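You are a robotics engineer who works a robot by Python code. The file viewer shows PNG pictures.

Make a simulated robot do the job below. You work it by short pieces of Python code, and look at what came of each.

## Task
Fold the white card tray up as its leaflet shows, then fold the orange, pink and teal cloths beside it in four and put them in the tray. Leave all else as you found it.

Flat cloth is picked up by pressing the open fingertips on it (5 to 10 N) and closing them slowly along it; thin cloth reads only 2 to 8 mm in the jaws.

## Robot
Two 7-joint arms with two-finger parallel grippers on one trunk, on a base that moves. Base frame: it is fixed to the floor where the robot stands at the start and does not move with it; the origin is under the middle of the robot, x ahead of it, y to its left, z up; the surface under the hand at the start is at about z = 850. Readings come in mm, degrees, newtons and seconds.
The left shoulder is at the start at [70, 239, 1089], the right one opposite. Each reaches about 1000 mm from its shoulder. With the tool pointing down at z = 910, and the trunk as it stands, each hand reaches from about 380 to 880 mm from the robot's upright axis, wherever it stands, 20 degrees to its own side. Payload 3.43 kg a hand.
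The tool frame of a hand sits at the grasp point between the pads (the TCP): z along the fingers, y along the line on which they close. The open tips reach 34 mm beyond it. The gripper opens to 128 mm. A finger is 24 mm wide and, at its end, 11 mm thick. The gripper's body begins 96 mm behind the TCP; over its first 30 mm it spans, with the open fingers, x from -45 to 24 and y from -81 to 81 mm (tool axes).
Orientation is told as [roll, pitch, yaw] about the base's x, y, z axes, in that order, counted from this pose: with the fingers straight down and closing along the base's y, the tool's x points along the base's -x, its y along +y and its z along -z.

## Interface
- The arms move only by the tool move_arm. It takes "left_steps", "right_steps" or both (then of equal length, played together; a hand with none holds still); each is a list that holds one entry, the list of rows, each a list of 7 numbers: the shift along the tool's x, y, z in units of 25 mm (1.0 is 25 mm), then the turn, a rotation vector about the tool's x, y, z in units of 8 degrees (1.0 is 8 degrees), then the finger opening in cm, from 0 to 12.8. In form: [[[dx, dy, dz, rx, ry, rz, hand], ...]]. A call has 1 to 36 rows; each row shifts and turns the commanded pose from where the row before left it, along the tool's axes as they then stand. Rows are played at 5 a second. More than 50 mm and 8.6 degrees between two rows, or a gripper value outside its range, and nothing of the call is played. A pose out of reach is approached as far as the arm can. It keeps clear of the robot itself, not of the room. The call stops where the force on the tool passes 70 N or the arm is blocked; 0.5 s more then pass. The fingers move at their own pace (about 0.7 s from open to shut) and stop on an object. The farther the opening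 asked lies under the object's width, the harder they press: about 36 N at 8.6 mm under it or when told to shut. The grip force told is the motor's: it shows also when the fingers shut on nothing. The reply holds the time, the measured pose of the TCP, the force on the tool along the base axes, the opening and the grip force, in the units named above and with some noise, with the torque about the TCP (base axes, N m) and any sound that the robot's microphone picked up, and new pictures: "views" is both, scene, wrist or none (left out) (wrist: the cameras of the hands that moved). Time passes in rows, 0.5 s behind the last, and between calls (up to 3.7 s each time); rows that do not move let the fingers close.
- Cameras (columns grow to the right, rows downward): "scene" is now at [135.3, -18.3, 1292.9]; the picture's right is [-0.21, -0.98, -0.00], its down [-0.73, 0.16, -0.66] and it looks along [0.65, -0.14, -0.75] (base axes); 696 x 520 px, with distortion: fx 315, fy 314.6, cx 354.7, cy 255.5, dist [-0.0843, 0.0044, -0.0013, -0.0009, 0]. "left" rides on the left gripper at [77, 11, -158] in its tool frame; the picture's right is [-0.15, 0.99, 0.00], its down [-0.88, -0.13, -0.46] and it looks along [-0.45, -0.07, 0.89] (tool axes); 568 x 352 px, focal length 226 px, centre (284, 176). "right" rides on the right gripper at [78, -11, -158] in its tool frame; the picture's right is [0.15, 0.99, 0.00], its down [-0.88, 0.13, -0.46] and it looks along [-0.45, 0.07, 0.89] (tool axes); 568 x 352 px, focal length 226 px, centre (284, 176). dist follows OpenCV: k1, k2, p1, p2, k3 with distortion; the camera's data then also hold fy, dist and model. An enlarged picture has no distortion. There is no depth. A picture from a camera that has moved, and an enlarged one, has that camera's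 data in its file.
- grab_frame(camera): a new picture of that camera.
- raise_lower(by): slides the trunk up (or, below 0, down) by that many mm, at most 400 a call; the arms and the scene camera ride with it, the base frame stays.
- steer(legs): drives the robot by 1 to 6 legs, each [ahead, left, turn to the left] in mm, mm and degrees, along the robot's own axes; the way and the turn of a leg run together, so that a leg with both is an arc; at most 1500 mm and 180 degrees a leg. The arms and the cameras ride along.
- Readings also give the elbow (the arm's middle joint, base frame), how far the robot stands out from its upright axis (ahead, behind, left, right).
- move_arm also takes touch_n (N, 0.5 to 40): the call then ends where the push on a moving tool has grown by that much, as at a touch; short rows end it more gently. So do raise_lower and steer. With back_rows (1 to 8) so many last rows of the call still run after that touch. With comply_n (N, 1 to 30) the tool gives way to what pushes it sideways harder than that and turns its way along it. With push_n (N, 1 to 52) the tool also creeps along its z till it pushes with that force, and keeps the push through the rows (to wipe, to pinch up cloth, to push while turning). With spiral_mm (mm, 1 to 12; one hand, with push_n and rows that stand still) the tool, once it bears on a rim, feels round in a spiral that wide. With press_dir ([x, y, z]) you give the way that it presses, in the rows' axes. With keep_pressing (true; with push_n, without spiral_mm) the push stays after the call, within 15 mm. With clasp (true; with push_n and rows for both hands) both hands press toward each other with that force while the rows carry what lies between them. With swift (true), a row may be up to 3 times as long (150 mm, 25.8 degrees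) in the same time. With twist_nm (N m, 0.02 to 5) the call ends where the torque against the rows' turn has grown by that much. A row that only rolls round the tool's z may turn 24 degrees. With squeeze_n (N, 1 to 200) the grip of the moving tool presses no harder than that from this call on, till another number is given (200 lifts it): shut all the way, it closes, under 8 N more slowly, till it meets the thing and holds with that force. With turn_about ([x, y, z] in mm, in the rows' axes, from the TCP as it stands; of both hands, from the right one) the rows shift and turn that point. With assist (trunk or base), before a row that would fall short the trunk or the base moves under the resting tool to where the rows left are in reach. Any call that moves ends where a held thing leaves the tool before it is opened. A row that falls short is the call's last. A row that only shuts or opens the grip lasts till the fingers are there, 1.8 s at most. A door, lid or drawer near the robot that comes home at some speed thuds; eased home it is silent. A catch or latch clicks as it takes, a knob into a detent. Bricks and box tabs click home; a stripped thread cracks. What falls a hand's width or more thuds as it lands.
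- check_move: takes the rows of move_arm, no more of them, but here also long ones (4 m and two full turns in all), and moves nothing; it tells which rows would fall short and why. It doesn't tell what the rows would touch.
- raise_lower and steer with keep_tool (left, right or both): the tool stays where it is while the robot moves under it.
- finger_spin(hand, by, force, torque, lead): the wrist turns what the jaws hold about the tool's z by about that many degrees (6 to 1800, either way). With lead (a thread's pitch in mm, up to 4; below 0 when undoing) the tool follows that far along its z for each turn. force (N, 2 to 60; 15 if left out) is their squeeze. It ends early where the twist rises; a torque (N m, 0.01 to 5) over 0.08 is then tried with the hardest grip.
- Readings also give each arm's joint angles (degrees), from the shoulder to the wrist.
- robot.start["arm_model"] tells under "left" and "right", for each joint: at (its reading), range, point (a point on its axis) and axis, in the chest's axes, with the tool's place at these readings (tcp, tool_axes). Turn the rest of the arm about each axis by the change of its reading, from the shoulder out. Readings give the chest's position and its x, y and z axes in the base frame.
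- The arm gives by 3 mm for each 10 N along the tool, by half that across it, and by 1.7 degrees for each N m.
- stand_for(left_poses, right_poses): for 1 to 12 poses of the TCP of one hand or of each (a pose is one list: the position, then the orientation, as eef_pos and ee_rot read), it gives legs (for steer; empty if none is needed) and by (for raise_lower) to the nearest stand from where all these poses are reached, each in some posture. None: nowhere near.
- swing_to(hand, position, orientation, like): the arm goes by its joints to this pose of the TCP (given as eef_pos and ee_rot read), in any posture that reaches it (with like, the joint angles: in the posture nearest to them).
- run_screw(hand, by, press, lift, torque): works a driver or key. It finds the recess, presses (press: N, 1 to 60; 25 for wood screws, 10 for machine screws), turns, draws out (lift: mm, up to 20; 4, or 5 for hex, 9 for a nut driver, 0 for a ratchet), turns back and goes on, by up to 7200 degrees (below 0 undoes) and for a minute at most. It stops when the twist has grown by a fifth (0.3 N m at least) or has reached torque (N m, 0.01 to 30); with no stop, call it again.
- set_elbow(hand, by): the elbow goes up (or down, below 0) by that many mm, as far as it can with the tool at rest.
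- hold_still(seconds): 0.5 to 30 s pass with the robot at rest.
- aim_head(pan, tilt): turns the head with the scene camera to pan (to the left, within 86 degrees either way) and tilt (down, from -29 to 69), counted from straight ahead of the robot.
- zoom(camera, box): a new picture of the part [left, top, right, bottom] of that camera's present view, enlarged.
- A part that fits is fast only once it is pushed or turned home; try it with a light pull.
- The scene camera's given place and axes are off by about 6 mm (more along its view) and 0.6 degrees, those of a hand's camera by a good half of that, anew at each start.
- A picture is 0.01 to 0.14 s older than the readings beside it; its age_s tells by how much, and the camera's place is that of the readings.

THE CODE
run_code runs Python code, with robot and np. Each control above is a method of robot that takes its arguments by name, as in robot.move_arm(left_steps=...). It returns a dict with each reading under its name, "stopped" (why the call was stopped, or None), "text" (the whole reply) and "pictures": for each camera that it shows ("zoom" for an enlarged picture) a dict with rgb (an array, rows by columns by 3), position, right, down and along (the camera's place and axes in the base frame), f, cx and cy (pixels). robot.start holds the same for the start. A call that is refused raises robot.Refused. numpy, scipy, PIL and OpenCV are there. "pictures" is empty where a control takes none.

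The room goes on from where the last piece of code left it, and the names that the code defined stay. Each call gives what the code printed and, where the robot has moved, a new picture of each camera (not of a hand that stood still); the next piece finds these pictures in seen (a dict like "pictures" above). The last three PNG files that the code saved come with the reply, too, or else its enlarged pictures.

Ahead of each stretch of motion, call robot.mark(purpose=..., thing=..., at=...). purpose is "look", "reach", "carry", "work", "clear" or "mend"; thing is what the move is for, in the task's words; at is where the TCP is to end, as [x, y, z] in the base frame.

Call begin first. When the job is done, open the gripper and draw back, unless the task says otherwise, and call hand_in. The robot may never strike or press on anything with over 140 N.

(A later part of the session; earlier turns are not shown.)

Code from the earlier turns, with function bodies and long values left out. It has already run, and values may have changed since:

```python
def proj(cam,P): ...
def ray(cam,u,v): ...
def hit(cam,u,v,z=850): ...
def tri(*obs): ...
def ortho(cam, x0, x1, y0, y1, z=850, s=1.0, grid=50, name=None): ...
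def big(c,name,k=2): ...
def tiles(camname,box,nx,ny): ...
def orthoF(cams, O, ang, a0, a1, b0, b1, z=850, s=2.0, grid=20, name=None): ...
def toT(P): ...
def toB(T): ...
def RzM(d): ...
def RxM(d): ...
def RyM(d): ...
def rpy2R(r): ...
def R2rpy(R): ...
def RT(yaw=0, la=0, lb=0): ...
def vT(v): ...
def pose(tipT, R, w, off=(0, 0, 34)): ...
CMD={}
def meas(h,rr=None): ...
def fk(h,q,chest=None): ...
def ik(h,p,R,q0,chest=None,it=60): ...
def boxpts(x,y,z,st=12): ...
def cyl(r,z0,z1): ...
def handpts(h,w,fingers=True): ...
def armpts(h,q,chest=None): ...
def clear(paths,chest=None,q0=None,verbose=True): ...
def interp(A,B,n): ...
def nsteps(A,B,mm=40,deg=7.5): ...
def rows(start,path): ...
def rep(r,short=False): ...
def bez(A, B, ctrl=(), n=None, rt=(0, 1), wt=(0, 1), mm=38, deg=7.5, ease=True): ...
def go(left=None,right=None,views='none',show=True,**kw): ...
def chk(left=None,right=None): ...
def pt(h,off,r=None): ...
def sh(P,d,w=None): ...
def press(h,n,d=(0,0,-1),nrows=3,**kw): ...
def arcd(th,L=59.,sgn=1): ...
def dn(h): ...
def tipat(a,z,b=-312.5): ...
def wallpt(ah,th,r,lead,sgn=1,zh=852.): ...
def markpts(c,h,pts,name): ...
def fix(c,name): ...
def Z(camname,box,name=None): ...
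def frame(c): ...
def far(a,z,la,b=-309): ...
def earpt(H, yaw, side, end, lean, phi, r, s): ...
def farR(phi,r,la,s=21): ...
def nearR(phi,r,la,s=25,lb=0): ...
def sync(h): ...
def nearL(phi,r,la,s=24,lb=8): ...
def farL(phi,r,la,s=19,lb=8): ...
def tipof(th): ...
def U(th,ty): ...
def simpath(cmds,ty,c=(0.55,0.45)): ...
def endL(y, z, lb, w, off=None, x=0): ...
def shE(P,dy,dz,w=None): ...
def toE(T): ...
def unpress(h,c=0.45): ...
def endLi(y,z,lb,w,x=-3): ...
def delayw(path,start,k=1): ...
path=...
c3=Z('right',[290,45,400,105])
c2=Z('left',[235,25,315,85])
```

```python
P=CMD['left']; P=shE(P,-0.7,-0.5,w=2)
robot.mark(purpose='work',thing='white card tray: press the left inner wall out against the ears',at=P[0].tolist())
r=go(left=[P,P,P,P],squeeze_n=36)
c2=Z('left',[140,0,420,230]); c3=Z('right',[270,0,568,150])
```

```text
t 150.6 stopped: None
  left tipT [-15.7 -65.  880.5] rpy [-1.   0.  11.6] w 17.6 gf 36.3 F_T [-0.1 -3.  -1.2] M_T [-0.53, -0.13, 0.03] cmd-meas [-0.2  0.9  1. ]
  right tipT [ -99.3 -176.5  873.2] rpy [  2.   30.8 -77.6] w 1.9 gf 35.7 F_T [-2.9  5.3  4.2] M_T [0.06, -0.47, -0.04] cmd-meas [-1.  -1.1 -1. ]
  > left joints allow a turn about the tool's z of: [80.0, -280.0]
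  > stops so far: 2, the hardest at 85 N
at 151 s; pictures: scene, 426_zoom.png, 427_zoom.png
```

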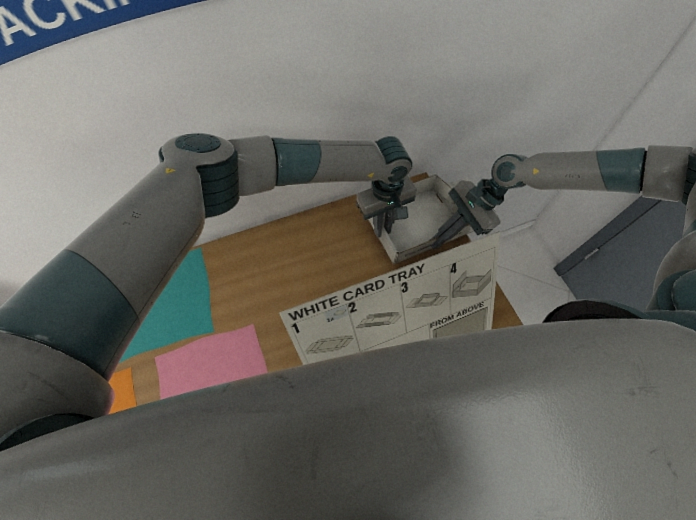

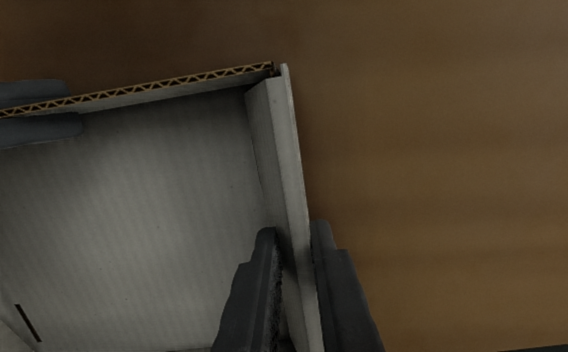

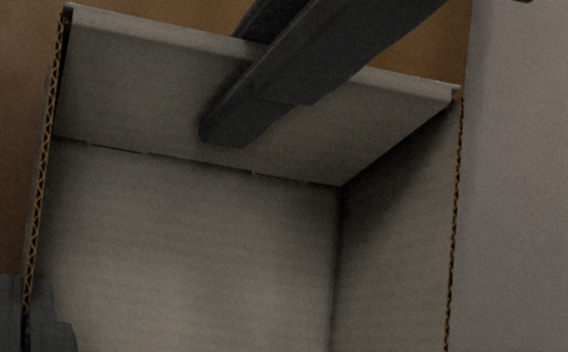

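```python
path=[endL(2.5,880,0,24,x=-3),endL(3,878,0,31,x=-3),endL(3.5,873,0,35,x=-3),endL(3.5,868,0,36,x=-3),endL(3.5,863,0,36,x=-3),endL(3.5,858.5,0,36,x=-3)]
robot.mark(purpose='reach',thing='white card tray: foot of the left inner wall',at=path[-1][0].tolist())
r=go(left=path,touch_n=14)
c2=Z('left',[140,0,420,230]); c3=Z('right',[270,0,568,150])
print(toE(pt('left',(0,18,34))),toE(pt('left',(0,-18,34))))
```

```text
t 152.3 stopped: None
  left tipT [-15.  -73.3 858.1] rpy [ 0.2 -0.1 11.6] w 34.8 gf 0.7 F_T [-0.3 -1.2  0.5] M_T [-0.08, -0.04, 0.0] cmd-meas [-0.4  0.6  0.4]
  right tipT [ -99.6 -178.5  872.1] rpy [  2.   30.2 -77.7] w 2.2 gf 35.6 F_T [-2.7  3.2  1.5] M_T [0.16, -0.39, -0.06] cmd-meas [-0.7  0.6 -0.1]
  > left joints allow a turn about the tool's z of: [80.0, -280.0]
  > stops so far: 2, the hardest at 85 N
[ -2.5   3.  858.2] [ -2.6 -33.  858. ]
at 152 s; pictures: scene, left, 430_zoom.png, 431_zoom.png
```

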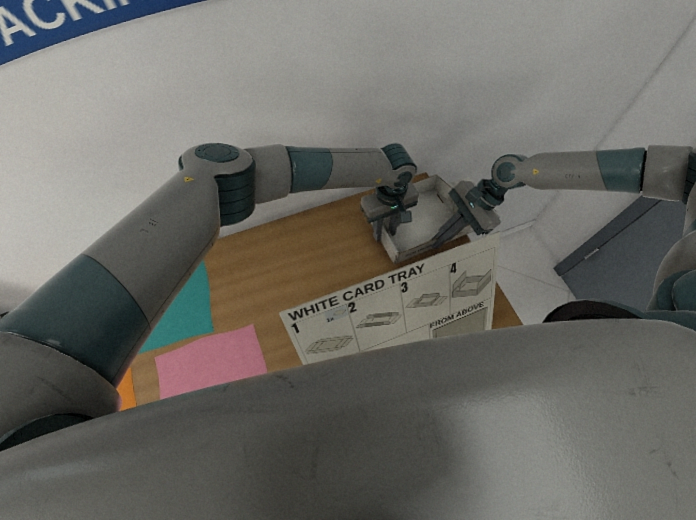

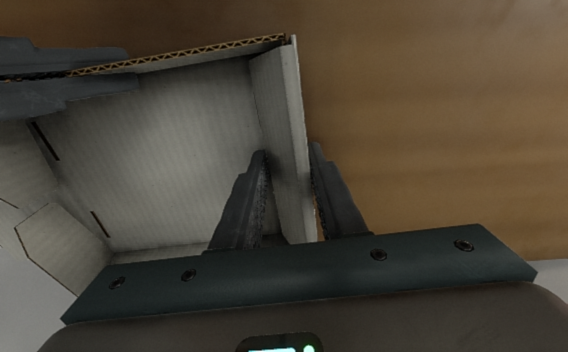

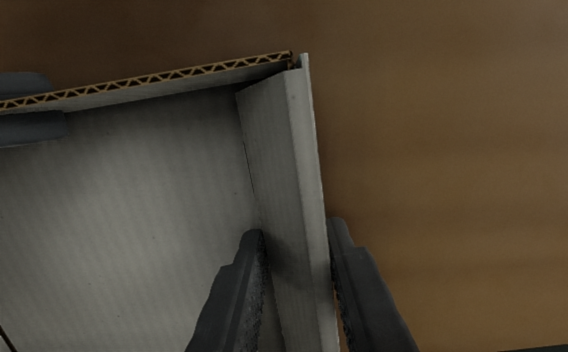

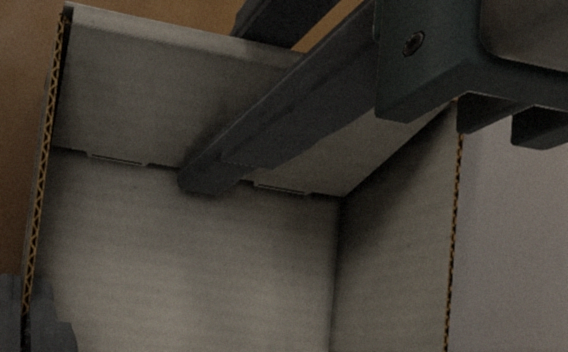

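```python
path=[endL(2,858.5,0,30,x=-3),endL(1.5,858.5,0,24,x=-3),endL(1.5,858.5,0,19,x=-3),endL(1.5,858.5,0,14,x=-3),endL(1.5,858.5,0,11,x=-3)]
P=(path[-1][0],path[-1][1],2); path+=[P,P]
robot.mark(purpose='work',thing='white card tray: press the left inner wall out until its tabs click',at=P[0].tolist())
r=go(left=path,squeeze_n=36)
c2=Z('left',[140,0,420,230]); c3=Z('right',[270,0,568,150])
```

```text
t 154.2 stopped: None
  left tipT [-15.5 -62.7 859.2] rpy [ 0.1  0.  11.5] w 8.6 gf 20.3 F_T [ 1.1 -1.9  2.5] M_T [-0.04, -0.01, 0.03] cmd-meas [-0.5  0.4 -0.7]
  right tipT [ -99.6 -178.6  872.1] rpy [  1.9  30.1 -77.7] w 1.9 gf 35.8 F_T [-3.4  3.4  2.5] M_T [-0.2, -0.4, -0.04] cmd-meas [-0.8  0.7 -0.1]
  > left joints allow a turn about the tool's z of: [80.0, -280.0]
  > stops so far: 2, the hardest at 85 N
at 154 s; pictures: scene, left, 434_zoom.png, 435_zoom.png
```

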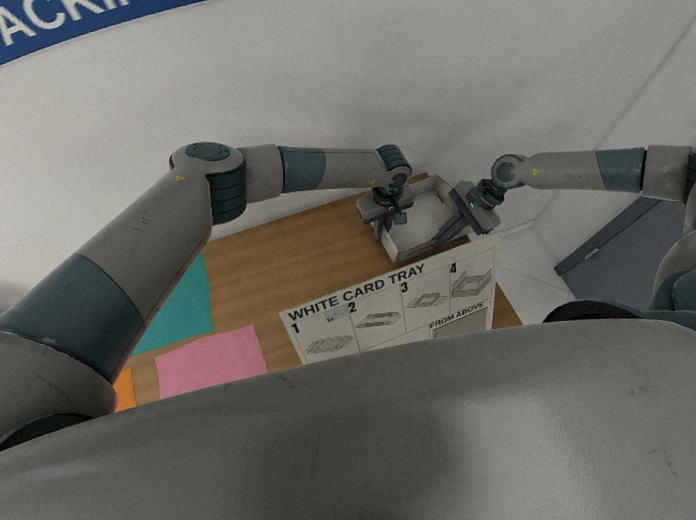

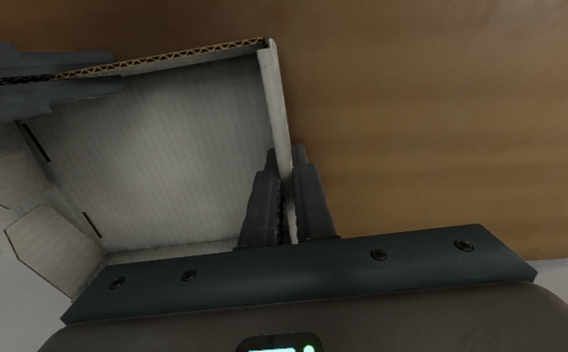

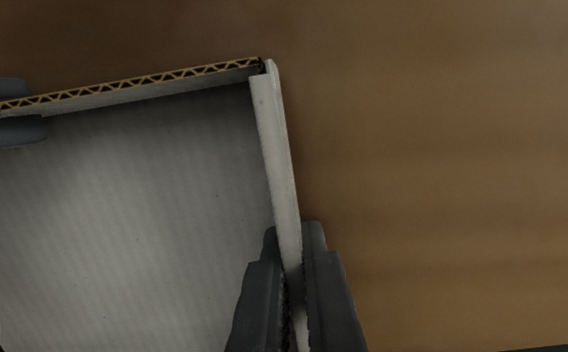

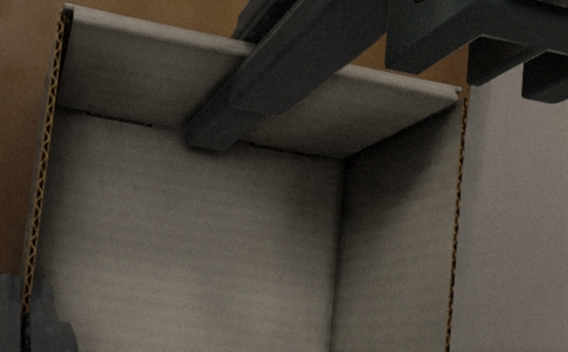

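```python
print(r['text'][-600:]); print([k for k in r.keys()])
c3=Z('right',[300,35,365,85]); c4=Z('right',[385,50,460,100]); c2=Z('left',[235,15,315,75])
for uv in [(100,180),(450,260)]: print(toE(toT(hit(c3,*uv,853))))
```

```text
ht_mean force: [-3.78, 2.66, 2.87]
right_moment: [-0.13, -0.43, -0.04]
right_gripper_width: 1.9
right_gripper_force: 35.8
right_joint angles: [61.1, 62.3, -101.4, 98.3, -75.8, 43.6, -81.5]
right_elbow: [266.0, -604.0, 1305.0]
left joints allow a turn about the tool's z of: [80.0, -280.0]
trunk travel left (down, up): [-902.0, 38.0]
robot x, y, heading: [2.0, 1.0, -0.0]
stands out: [580.0, 300.0, 310.0, 680.0]
chest position: [5.0, -3.2, 1420.5]
chest axes: [[1.0, 0.0001, -0.0035], [-0.0001, 1.0, 0.0023], [0.0035, -0.0023, 1.0]]
head pan, tilt: [-11.9, 62.1]
stops so far: 2, the hardest at 85 N
['stopped', 'text', 'clock', 'left_eef_pos', 'left_ee_rot', 'left_wrist_force', 'left_mean force', 'left_moment', 'left_gripper_width', 'left_gripper_force', 'left_joint angles', 'left_elbow', 'right_eef_pos', 'right_ee_rot', 'right_wrist_force', 'right_mean force', 'right_moment', 'right_gripper_width', 'right_gripper_force', 'right_joint angles', 'right_elbow', "left joints allow a turn about the tool's z of", 'trunk travel left (down, up)', 'robot x, y, heading', 'stands out', 'chest position', 'chest axes', 'head pan, tilt', 'stops so far', 'pictures']
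[-77. -10. 853.]
[-23.  -12.6 853. ]
at 154 s; pictures: 437_zoom.png, 438_zoom.png, 439_zoom.png
```

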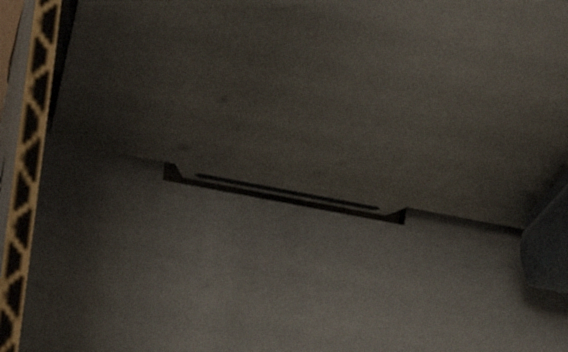

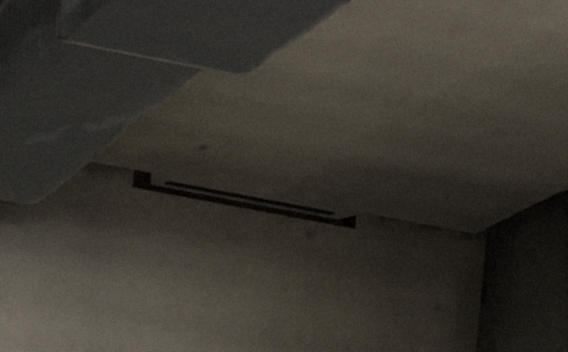

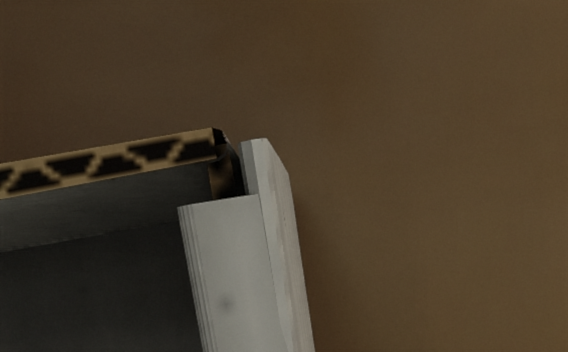

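```python
P=CMD['left']
path=[shE(P,0,-1.5),shE(P,0,-3),shE(P,0,-4.5),shE(P,0,-6),shE(P,0,-7),shE(P,0,-7)]
robot.mark(purpose='work',thing='white card tray: push the left inner wall down so its tabs click',at=path[-1][0].tolist())
r=go(left=path,squeeze_n=9)
c3=Z('right',[300,35,365,85]); c4=Z('right',[385,50,460,100])
```

```text
t 155.5 stopped: None
  left tipT [-15.5 -62.7 858.3] rpy [ 0.3  0.  11.5] w 9.2 gf 20.8 F_T [-1.1  1.7 17.2] M_T [0.1, 0.16, -0.02] cmd-meas [-0.5  0.5 -6.8]
  right tipT [ -99.8 -178.6  872. ] rpy [  2.1  30.1 -77.6] w 2.2 gf 36.2 F_T [-1.   3.4 -1.1] M_T [-0.51, -0.5, -0.21] cmd-meas [-0.5  0.7  0. ]
  > left joints allow a turn about the tool's z of: [80.0, -280.0]
  > stops so far: 2, the hardest at 85 N
at 156 s; pictures: scene, 441_zoom.png, 442_zoom.png
```

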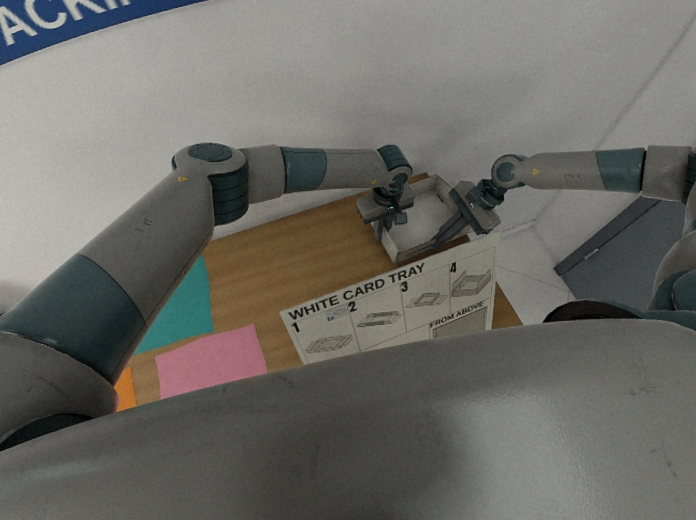

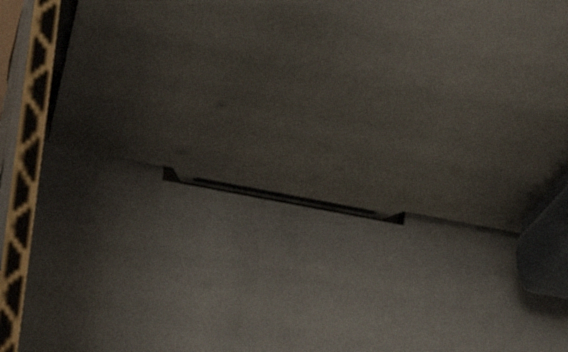

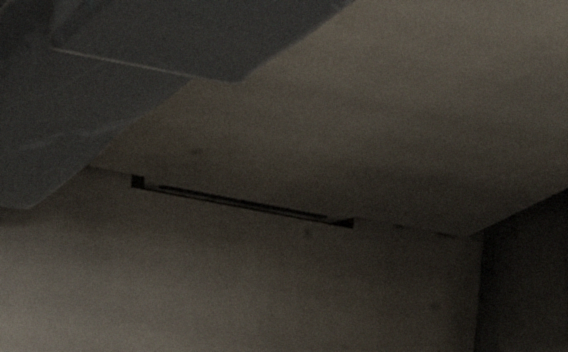

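```python
P=CMD['left']
path=[shE(P,0,-2),shE(P,0,-4),shE(P,0,-6),shE(P,0,-6)]
robot.mark(purpose='work',thing='white card tray: push the left inner wall down so its tabs click',at=path[-1][0].tolist())
r=go(left=path)
c3=Z('right',[300,35,365,85]); c4=Z('right',[385,50,460,100]); c2=Z('left',[235,15,315,75])
```

```text
t 156.8 stopped: None
  left tipT [-15.1 -62.7 854.8] rpy [ 0.4 -0.3 11.5] w 9.2 gf 22.0 F_T [-1.   2.3 23.3] M_T [0.2, 0.03, -0.01] cmd-meas [-0.8  0.7 -9.3]
  right tipT [ -99.9 -178.6  872. ] rpy [  2.1  30.1 -77.7] w 1.9 gf 35.8 F_T [-1.8  1.5  0.7] M_T [-0.14, -0.52, -0.09] cmd-meas [-0.4  0.6  0. ]
  > left joints allow a turn about the tool's z of: [80.0, -280.0]
  > stops so far: 2, the hardest at 85 N
at 157 s; pictures: scene, left, 445_zoom.png, 446_zoom.png, 447_zoom.png
```

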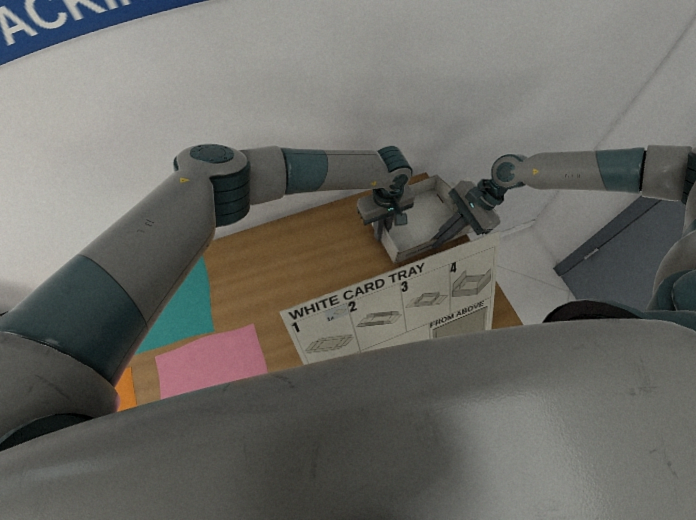

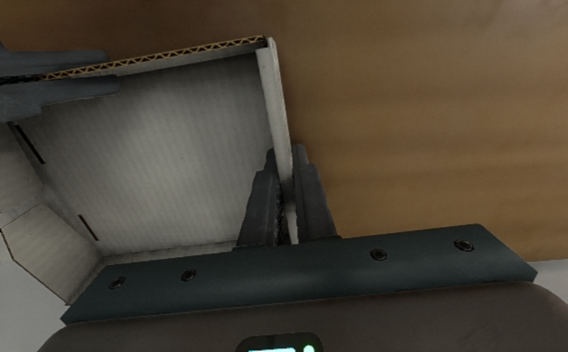

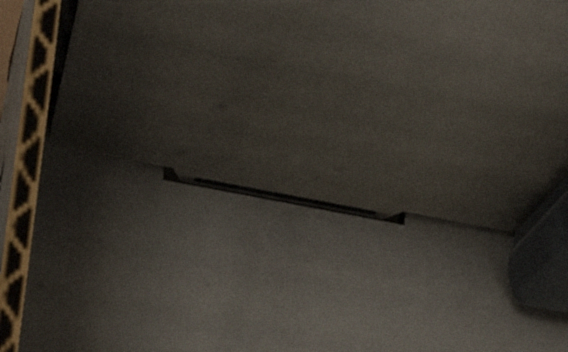

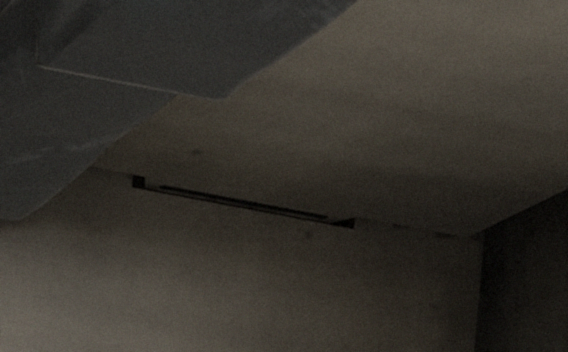

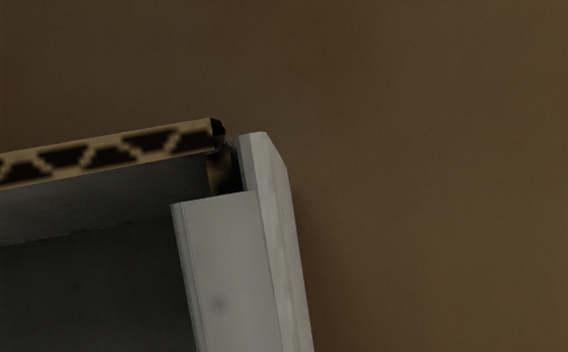

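```python
print(r['text'])
print(toE(pt('left',(0,0,34))))
def endC(y,z,w,x=-3,lb=0): return endL(y,z,lb,w,off=(0,0,34),x=x)
path=[endC(-4.4,852,14),endC(-4.4,858,18),endC(-4.4,875,20),endC(-4.4,898,20),endC(-4,916,20),endC(0,920,20),endC(4.3,918,20)]
robot.mark(purpose='reach',thing='white card tray: top of the left inner wall',at=path[-1][0].tolist())
r=go(left=path)
c3=Z('right',[300,35,365,85]); c4=Z('right',[270,0,568,150]); c2=Z('left',[140,0,420,230])
```

```text
clock: 156.8
left_eef_pos: [532.8, -176.6, 888.8]
left_ee_rot: [0.4, -0.3, 11.5]
left_wrist_force: [-1.3, 2.1, 23.3]
left_moment: [0.19, 0.06, -0.01]
left_gripper_width: 9.2
left_gripper_force: 22.0
left_joint angles: [67.4, -11.1, -107.4, 63.5, -105.6, 69.7, -87.6]
left_elbow: [449.0, 126.0, 1253.0]
right_eef_pos: [469.7, -320.9, 901.4]
right_ee_rot: [2.1, 30.1, -77.7]
right_wrist_force: [-2.0, 1.2, 0.7]
right_moment: [-0.06, -0.54, -0.09]
right_gripper_width: 1.9
right_gripper_force: 35.8
right_joint angles: [60.9, 62.2, -101.3, 98.0, -75.5, 43.6, -81.9]
right_elbow: [266.0, -604.0, 1305.0]
left joints allow a turn about the tool's z of: [80.0, -280.0]
trunk travel left (down, up): [-902.0, 38.0]
robot x, y, heading: [2.0, 1.0, -0.0]
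stands out: [580.0, 300.0, 310.0, 680.0]
chest position: [2.8, -2.1, 1420.6]
chest axes: [[1.0, 0.0, -0.0019], [0.0, 1.0, 0.0015], [0.0019, -0.0015, 1.0]]
head pan, tilt: [-11.9, 62.1]
stops so far: 2, the hardest at 85 N
[ -2.1  -4.5 854.8]
t 158.7 stopped: None
  left tipT [-15.7 -53.8 917.4] rpy [ 0.  -0.1 11.6] w 21.1 gf 0.0 F_T [-0.3 -0.5 -0.5] M_T [0.09, -0.05, 0.0] cmd-meas [-0.6 -0.3  0.6]
  right tipT [ -99.5 -179.2  871.9] rpy [  1.9  29.9 -78. ] w 1.9 gf 36.0 F_T [-3.5  2.2  0.5] M_T [-0.49, -0.44, -0.3] cmd-meas [-0.8  1.2  0. ]
  > left joints allow a turn about the tool's z of: [90.0, -280.0]
  > stops so far: 2, the hardest at 85 N
at 159 s; pictures: scene, left, 450_zoom.png, 451_zoom.png, 452_zoom.png
```

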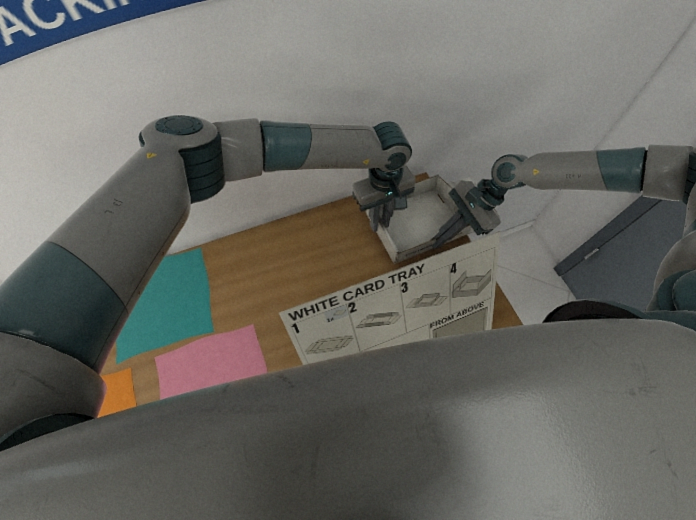

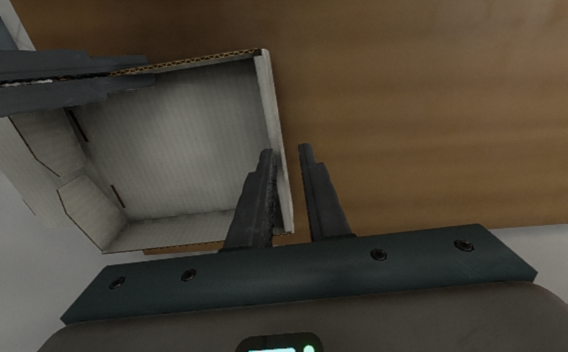

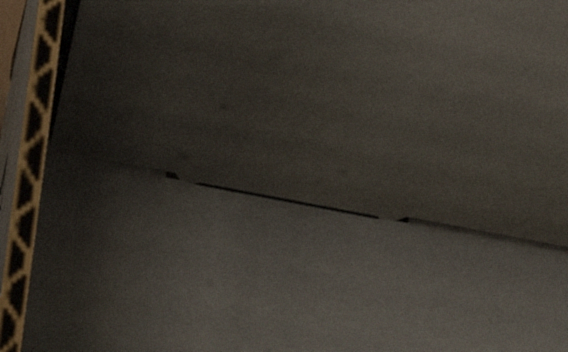

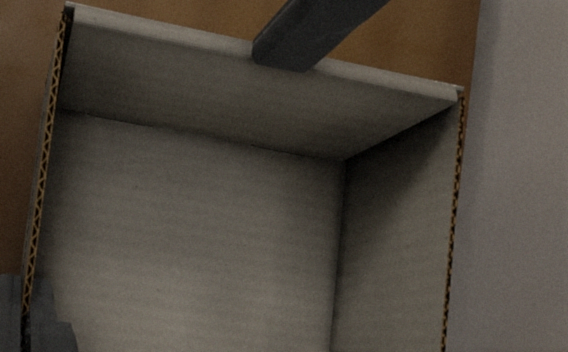

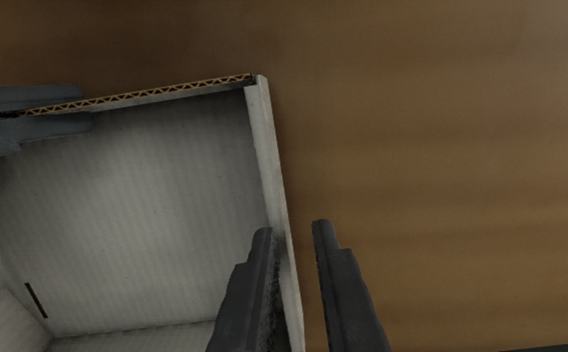

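```python
P=CMD['left']
path=[shE(P,0.3,-3),shE(P,0.3,-6),shE(P,0.3,-9),shE(P,0.3,-12),shE(P,0.3,-15),shE(P,0.3,-18),shE(P,0.3,-18)]
robot.mark(purpose='work',thing='white card tray: press the left rim down to seat its tabs',at=shE(P,0.3,-7)[0].tolist())
r=go(left=path,touch_n=30)
print(r['text'][-300:])
c3=Z('right',[300,35,365,85]); c4=Z('right',[270,0,568,150]); c2=Z('left',[140,0,420,230])
```

```text
t 160.2 stopped: None
  left tipT [-15.6 -55.4 909.9] rpy [-0.5 -0.2 11.5] w 20.8 gf 0.0 F_T [-0.3  2.3 23.5] M_T [-0.22, 0.07, 0.03] cmd-meas [-0.7  1.4 -9.9]
  right tipT [ -99.4 -179.3  871.9] rpy [  2.   29.9 -78. ] w 1.9 gf 35.9 F_T [-0.2 -0.2 -0.8] M_T [-0.23, -0.36, -0.28] cmd-meas [-0.8  1.3  0. ]
  > left joints allow a turn about the tool's z of: [90.0, -280.0]
  > stops so far: 2, the hardest at 85 N
l left (down, up): [-902.0, 38.0]
robot x, y, heading: [2.0, 1.0, -0.0]
stands out: [580.0, 300.0, 300.0, 680.0]
chest position: [3.1, -2.3, 1420.8]
chest axes: [[1.0, 0.0001, -0.0021], [-0.0001, 1.0, 0.0016], [0.0021, -0.0016, 1.0]]
head pan, tilt: [-11.9, 62.1]
stops so far: 2, the hardest at 85 N
at 160 s; pictures: scene, left, 455_zoom.png, 456_zoom.png, 457_zoom.png
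```

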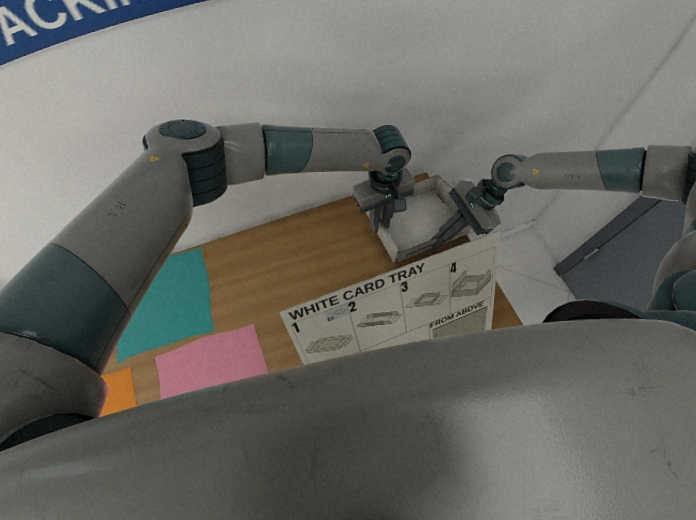

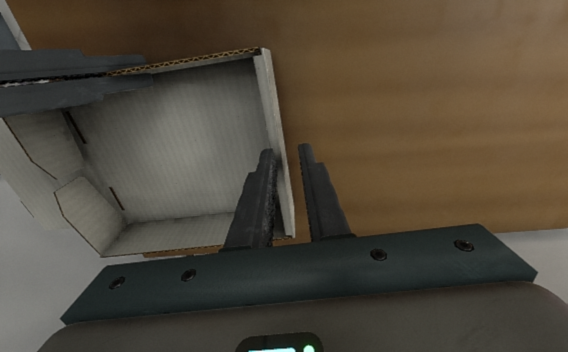

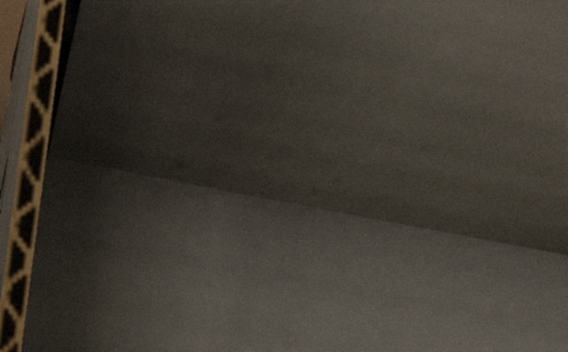

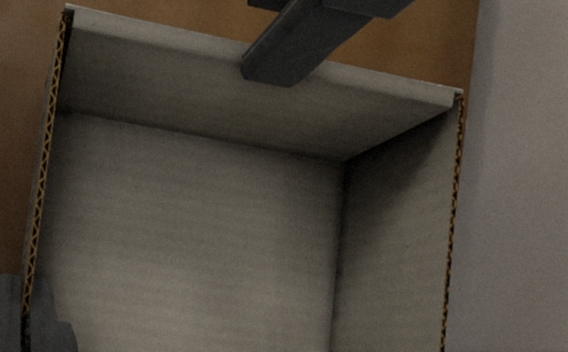

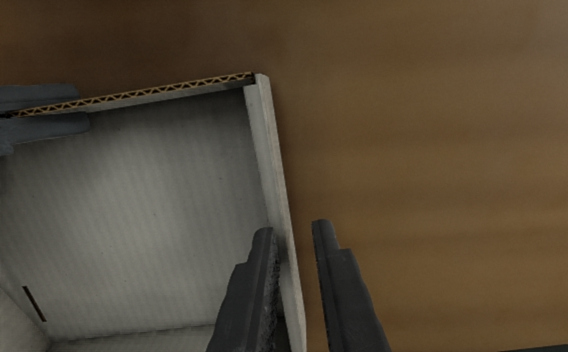

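```python
print(r['text']); print(list(r.keys()))
z=robot.zoom(camera='right',box=[385,50,460,100]); print(z['text'])
```

```text
clock: 160.2
left_eef_pos: [531.1, -168.9, 943.9]
left_ee_rot: [-0.5, -0.2, 11.5]
left_wrist_force: [-0.7, 2.2, 23.5]
left_moment: [-0.23, 0.03, 0.03]
left_gripper_width: 20.8
left_gripper_force: 0.0
left_joint angles: [72.4, -7.7, -105.2, 73.0, -104.0, 72.7, -83.4]
left_elbow: [468.0, 151.0, 1286.0]
right_eef_pos: [470.2, -321.5, 901.4]
right_ee_rot: [2.0, 29.9, -78.0]
right_wrist_force: [-0.2, -0.2, -0.8]
right_moment: [-0.17, -0.39, -0.28]
right_gripper_width: 1.9
right_gripper_force: 35.9
right_joint angles: [61.0, 62.2, -101.4, 98.0, -75.8, 43.5, -81.3]
right_elbow: [266.0, -604.0, 1305.0]
left joints allow a turn about the tool's z of: [90.0, -280.0]
trunk travel left (down, up): [-902.0, 38.0]
robot x, y, heading: [2.0, 1.0, -0.0]
stands out: [580.0, 300.0, 300.0, 680.0]
chest position: [3.1, -2.3, 1420.8]
chest axes: [[1.0, 0.0001, -0.0021], [-0.0001, 1.0, 0.0016], [0.0021, -0.0016, 1.0]]
head pan, tilt: [-11.9, 62.1]
stops so far: 2, the hardest at 85 N
['stopped', 'text', 'clock', 'left_eef_pos', 'left_ee_rot', 'left_wrist_force', 'left_moment', 'left_gripper_width', 'left_gripper_force', 'left_joint angles', 'left_elbow', 'right_eef_pos', 'right_ee_rot', 'right_wrist_force', 'right_moment', 'right_gripper_width', 'right_gripper_force', 'right_joint angles', 'right_elbow', "left joints allow a turn about the tool's z of", 'trunk travel left (down, up)', 'robot x, y, heading', 'stands out', 'chest position', 'chest axes', 'head pan, tilt', 'stops so far', 'pictures']
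7.04 times; it has an f, cx and cy of its own
at 160 s; pictures: 459_zoom.png
```

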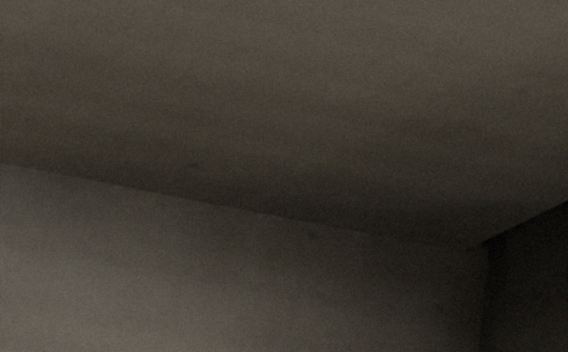

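```python
path=[endC(4.3,909,21),endC(3,916,21),endC(-3,916,21),endC(-4.4,905,21),endC(-4.4,885,21),endC(-4.4,868,20),endC(-4.4,863,19)]
robot.mark(purpose='reach',thing='white card tray: left end wall',at=path[-1][0].tolist())
r=go(left=path)
LOG=[r['text']]
c3=Z('right',[300,35,365,85]); c4=Z('right',[385,50,460,100]); c2=Z('left',[235,15,315,75])
```

```text
t 162.2 stopped: None
  left tipT [-15.3 -62.5 862. ] rpy [ 0.2  0.1 11.5] w 18.1 gf 0.0 F_T [ 0.3 -0.1  0.4] M_T [0.05, 0.06, 0.01] cmd-meas [-0.7 -0.2  1. ]
  right tipT [ -99.4 -179.3  871.8] rpy [  1.9  29.8 -78.1] w 1.9 gf 36.1 F_T [-4.   0.1  4.5] M_T [-0.18, -0.41, -0.24] cmd-meas [-0.9  1.2  0.1]
  > left joints allow a turn about the tool's z of: [80.0, -280.0]
  > stops so far: 2, the hardest at 85 N
at 162 s; pictures: scene, left, 461_zoom.png, 462_zoom.png, 463_zoom.png
```

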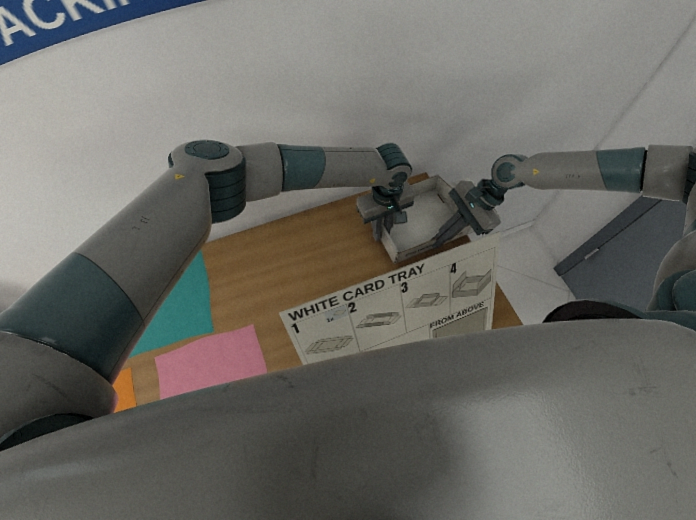

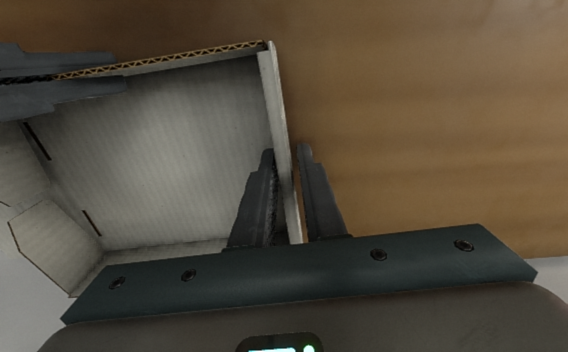

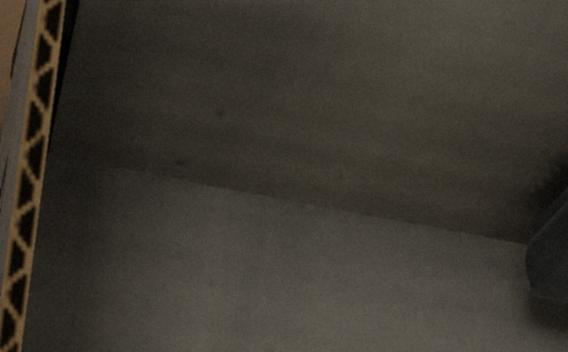

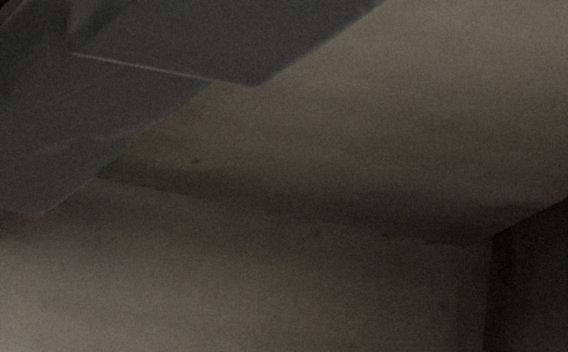

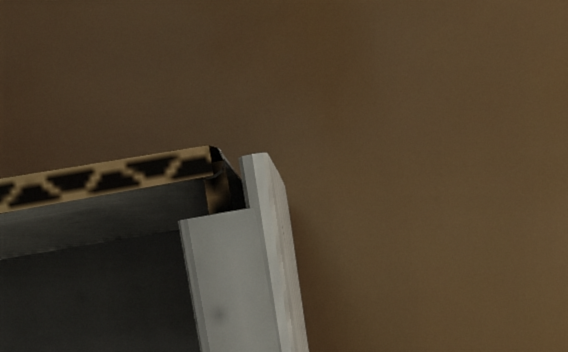

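```python
P=CMD['left']; P=(P[0],P[1],0)
path=[P,P,P,shE(P,0,-2),shE(P,0,-4),shE(P,0,-4)]
robot.mark(purpose='work',thing='white card tray: press the left inner wall out against the ears and hold it',at=path[-1][0].tolist())
r=go(left=path,squeeze_n=36); LOG.append(r['text']); print(list(r.keys())[-12:])
c3=Z('right',[300,35,365,85]); c4=Z('right',[385,50,460,100]); c2=Z('left',[235,15,315,75])
```

```text
t 163.8 stopped: None
  left tipT [-15.7 -63.  861.9] rpy [ 0.1  0.2 11.4] w 8.9 gf 36.2 F_T [-0.8  0.4  7.3] M_T [-0.02, 0.07, -0.02] cmd-meas [-0.4  0.3 -2.9]
  right tipT [ -99.4 -178.5  871.8] rpy [  1.9  29.9 -77.9] w 1.9 gf 35.9 F_T [-1.9  3.1  1.6] M_T [-0.37, -0.38, -0.13] cmd-meas [-0.9  0.4  0.1]
  > left joints allow a turn about the tool's z of: [80.0, -280.0]
  > stops so far: 2, the hardest at 85 N
['right_gripper_force', 'right_joint angles', 'right_elbow', "left joints allow a turn about the tool's z of", 'trunk travel left (down, up)', 'robot x, y, heading', 'stands out', 'chest position', 'chest axes', 'head pan, tilt', 'stops so far', 'pictures']
at 164 s; pictures: scene, left, 466_zoom.png, 467_zoom.png, 468_zoom.png
```

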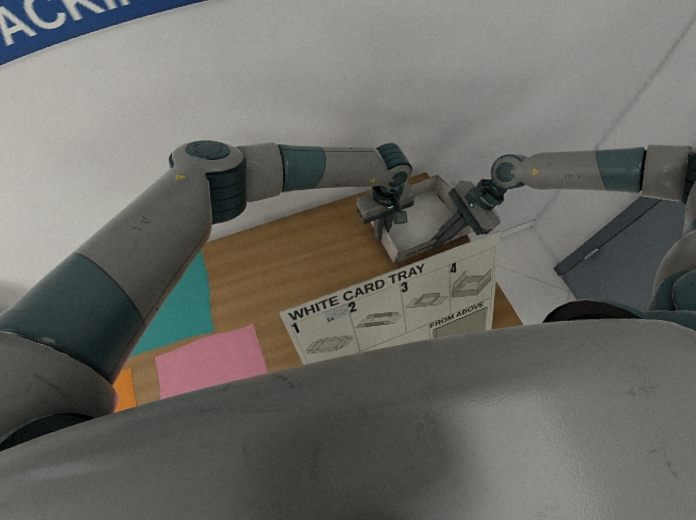

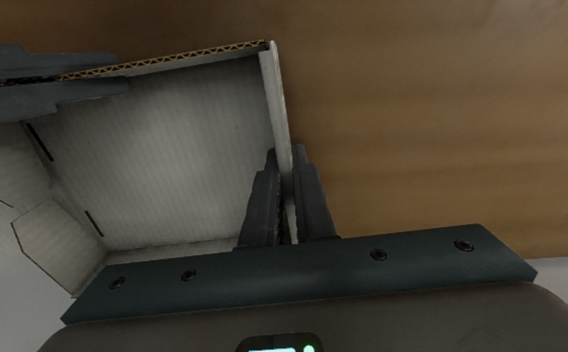

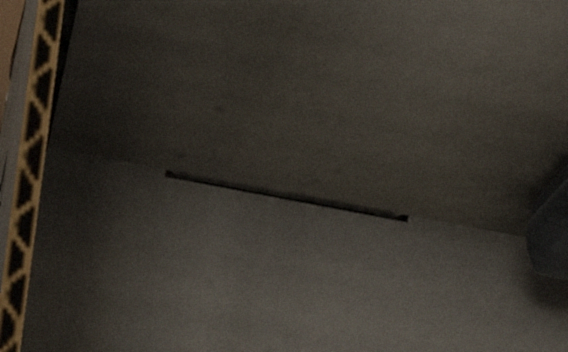

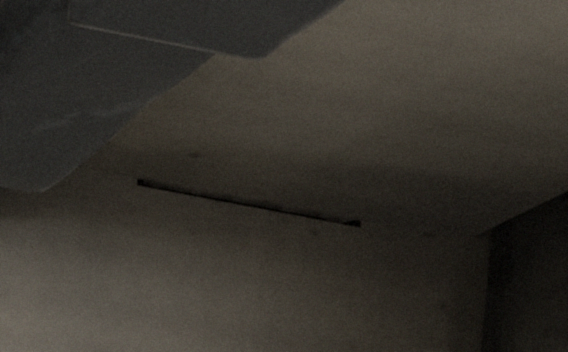

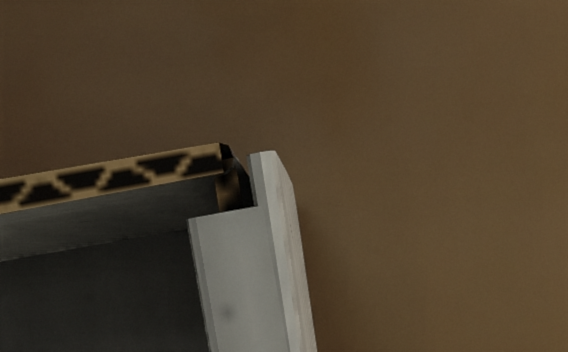

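```python
_go=go
def go(*a,**k):
    r=_go(*a,**k); LOG.append(r['text']); return r
cl=Z('left',[0,60,170,320]); cs=Z('scene',[410,160,510,250]); cr=frame('right'); big(cr,'r.png',2)
```

```text
at 164 s; pictures: r.png
```

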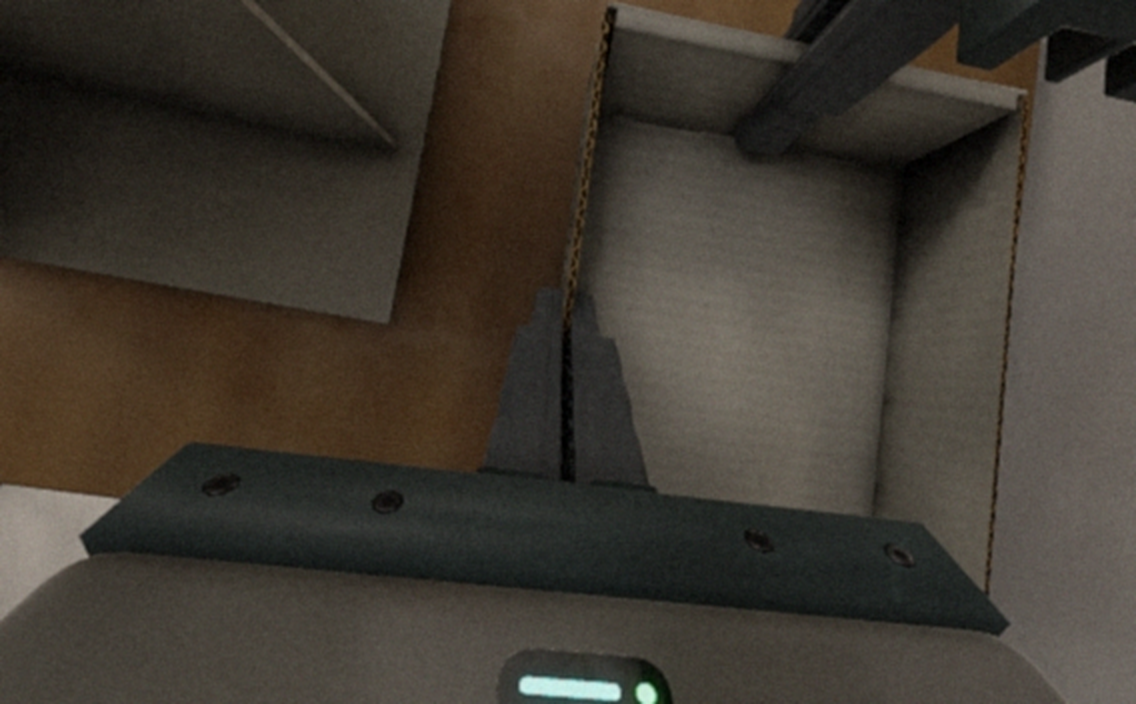

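```python
big(cl,'a.png',2); big(cs,'b.png',1); print(cl['rgb'].shape)
```

```text
(352, 568, 3)
at 164 s; pictures: a.png, b.png
```

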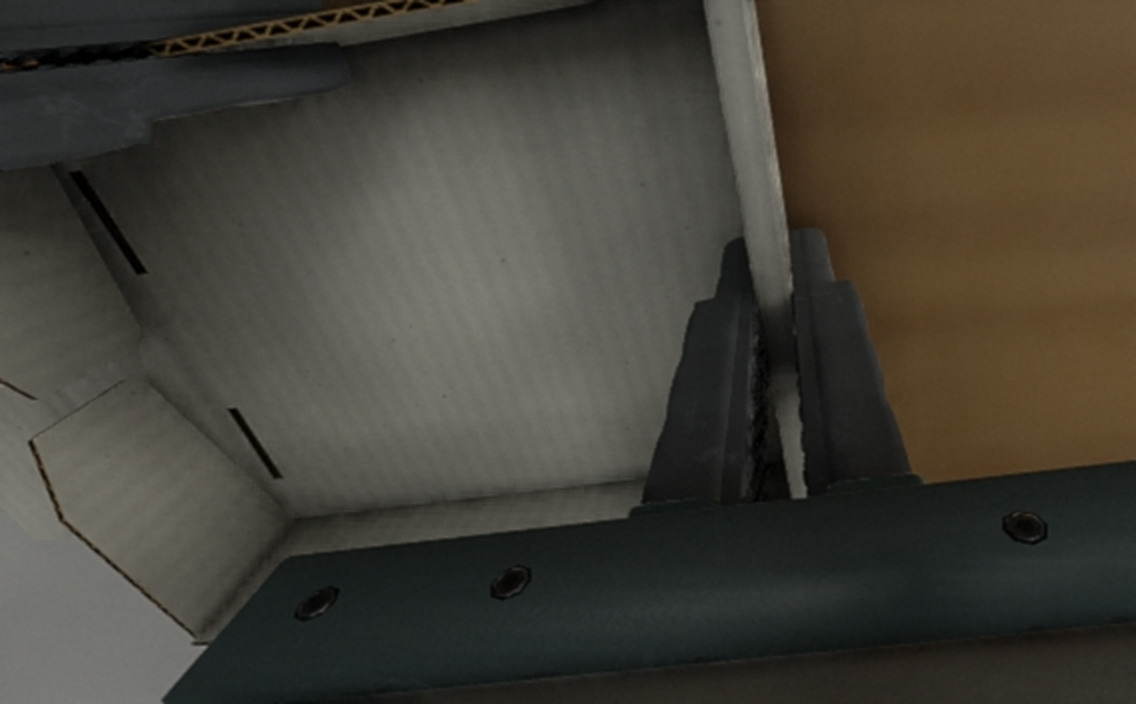

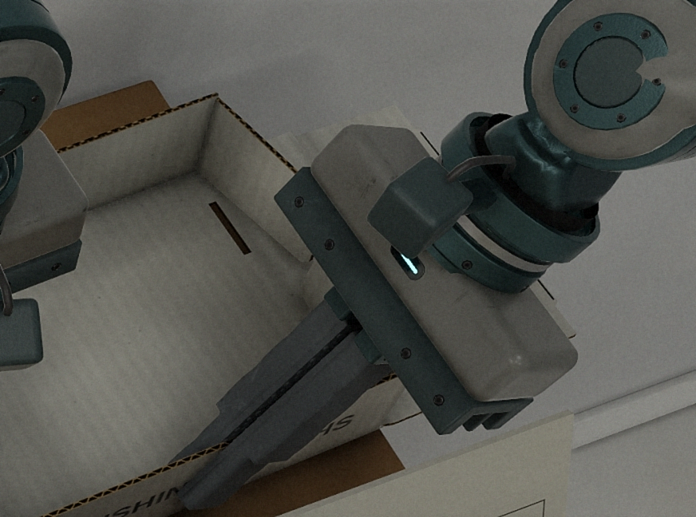

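```python
def hE(c,u,v,z,k=1): return toE(toT(hit(c,u/k,v/k,z)))
for n,uv,z in [('far corner top',(200,640),909),('ear top end',(60,518),908),('chamfer end',(32,440),895),('chamfer end',(32,440),890),('ear bot end',(128,378),855),('ear bot end',(128,378),860),('ear bot end',(128,378),865),('corner bot',(290,520),853),('slot far',(232,408),853),('slot far',(278,477),853),('slot near',(76,172),853),('slot near',(142,273),853),('near ear bot',(140,330),856),('near ear bot',(52,165),856),('near ear chamfer',(36,398),892)]:
    print(n,hE(cl,*uv,z,2))
for n,uv,z in [('far corner top',(217,96),909),('slot far',(213,203),853),('slot far',(247,253),853),('corner bot',(199,172),853),('ear top',(290,165),908)]:
    print(n,hE(cs,*uv,z))
c3=Z('right',[300,35,365,85]); c4=Z('right',[385,50,460,100])
print(hE(c3,166,176,853),hE(c3,408,221,853),hE(c4,138,184,853),hE(c4,361,226,853))
cl2=Z('left',[0,170,115,310])
```

```text
far corner top [  91.7 -233.6  909. ]
ear top end [  30.3 -246.2  908. ]
chamfer end [   7.4 -254.5  895. ]
chamfer end [  10.2 -262.6  890. ]
ear bot end [   7.9 -261.5  855. ]
ear bot end [   5.7 -254.9  860. ]
ear bot end [   3.5 -248.2  865. ]
corner bot [  88.3 -238.8  853. ]
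slot far [  28.2 -231.5  853. ]
slot far [  64.4 -231.4  853. ]
slot near [ -67.9 -231.2  853. ]
slot near [ -31.2 -231.6  853. ]
near ear bot [ -11.1 -242.7  856. ]
near ear bot [ -71.3 -233.9  856. ]
near ear chamfer [  -6.  -246.4  892. ]
far corner top [ 108.4 -240.4  909. ]
slot far [  82.4 -237.7  853. ]
slot far [  46.1 -237.1  853. ]
corner bot [ 104.  -241.7  853. ]
ear top [  54.5 -251.5  908. ]
[-67.   -8.3 853. ] [-29.8  -8.6 853. ] [ 28.2  -9.2 853. ] [ 65.2  -9.5 853. ]
at 164 s; pictures: 473_zoom.png, 474_zoom.png, 475_zoom.png
```

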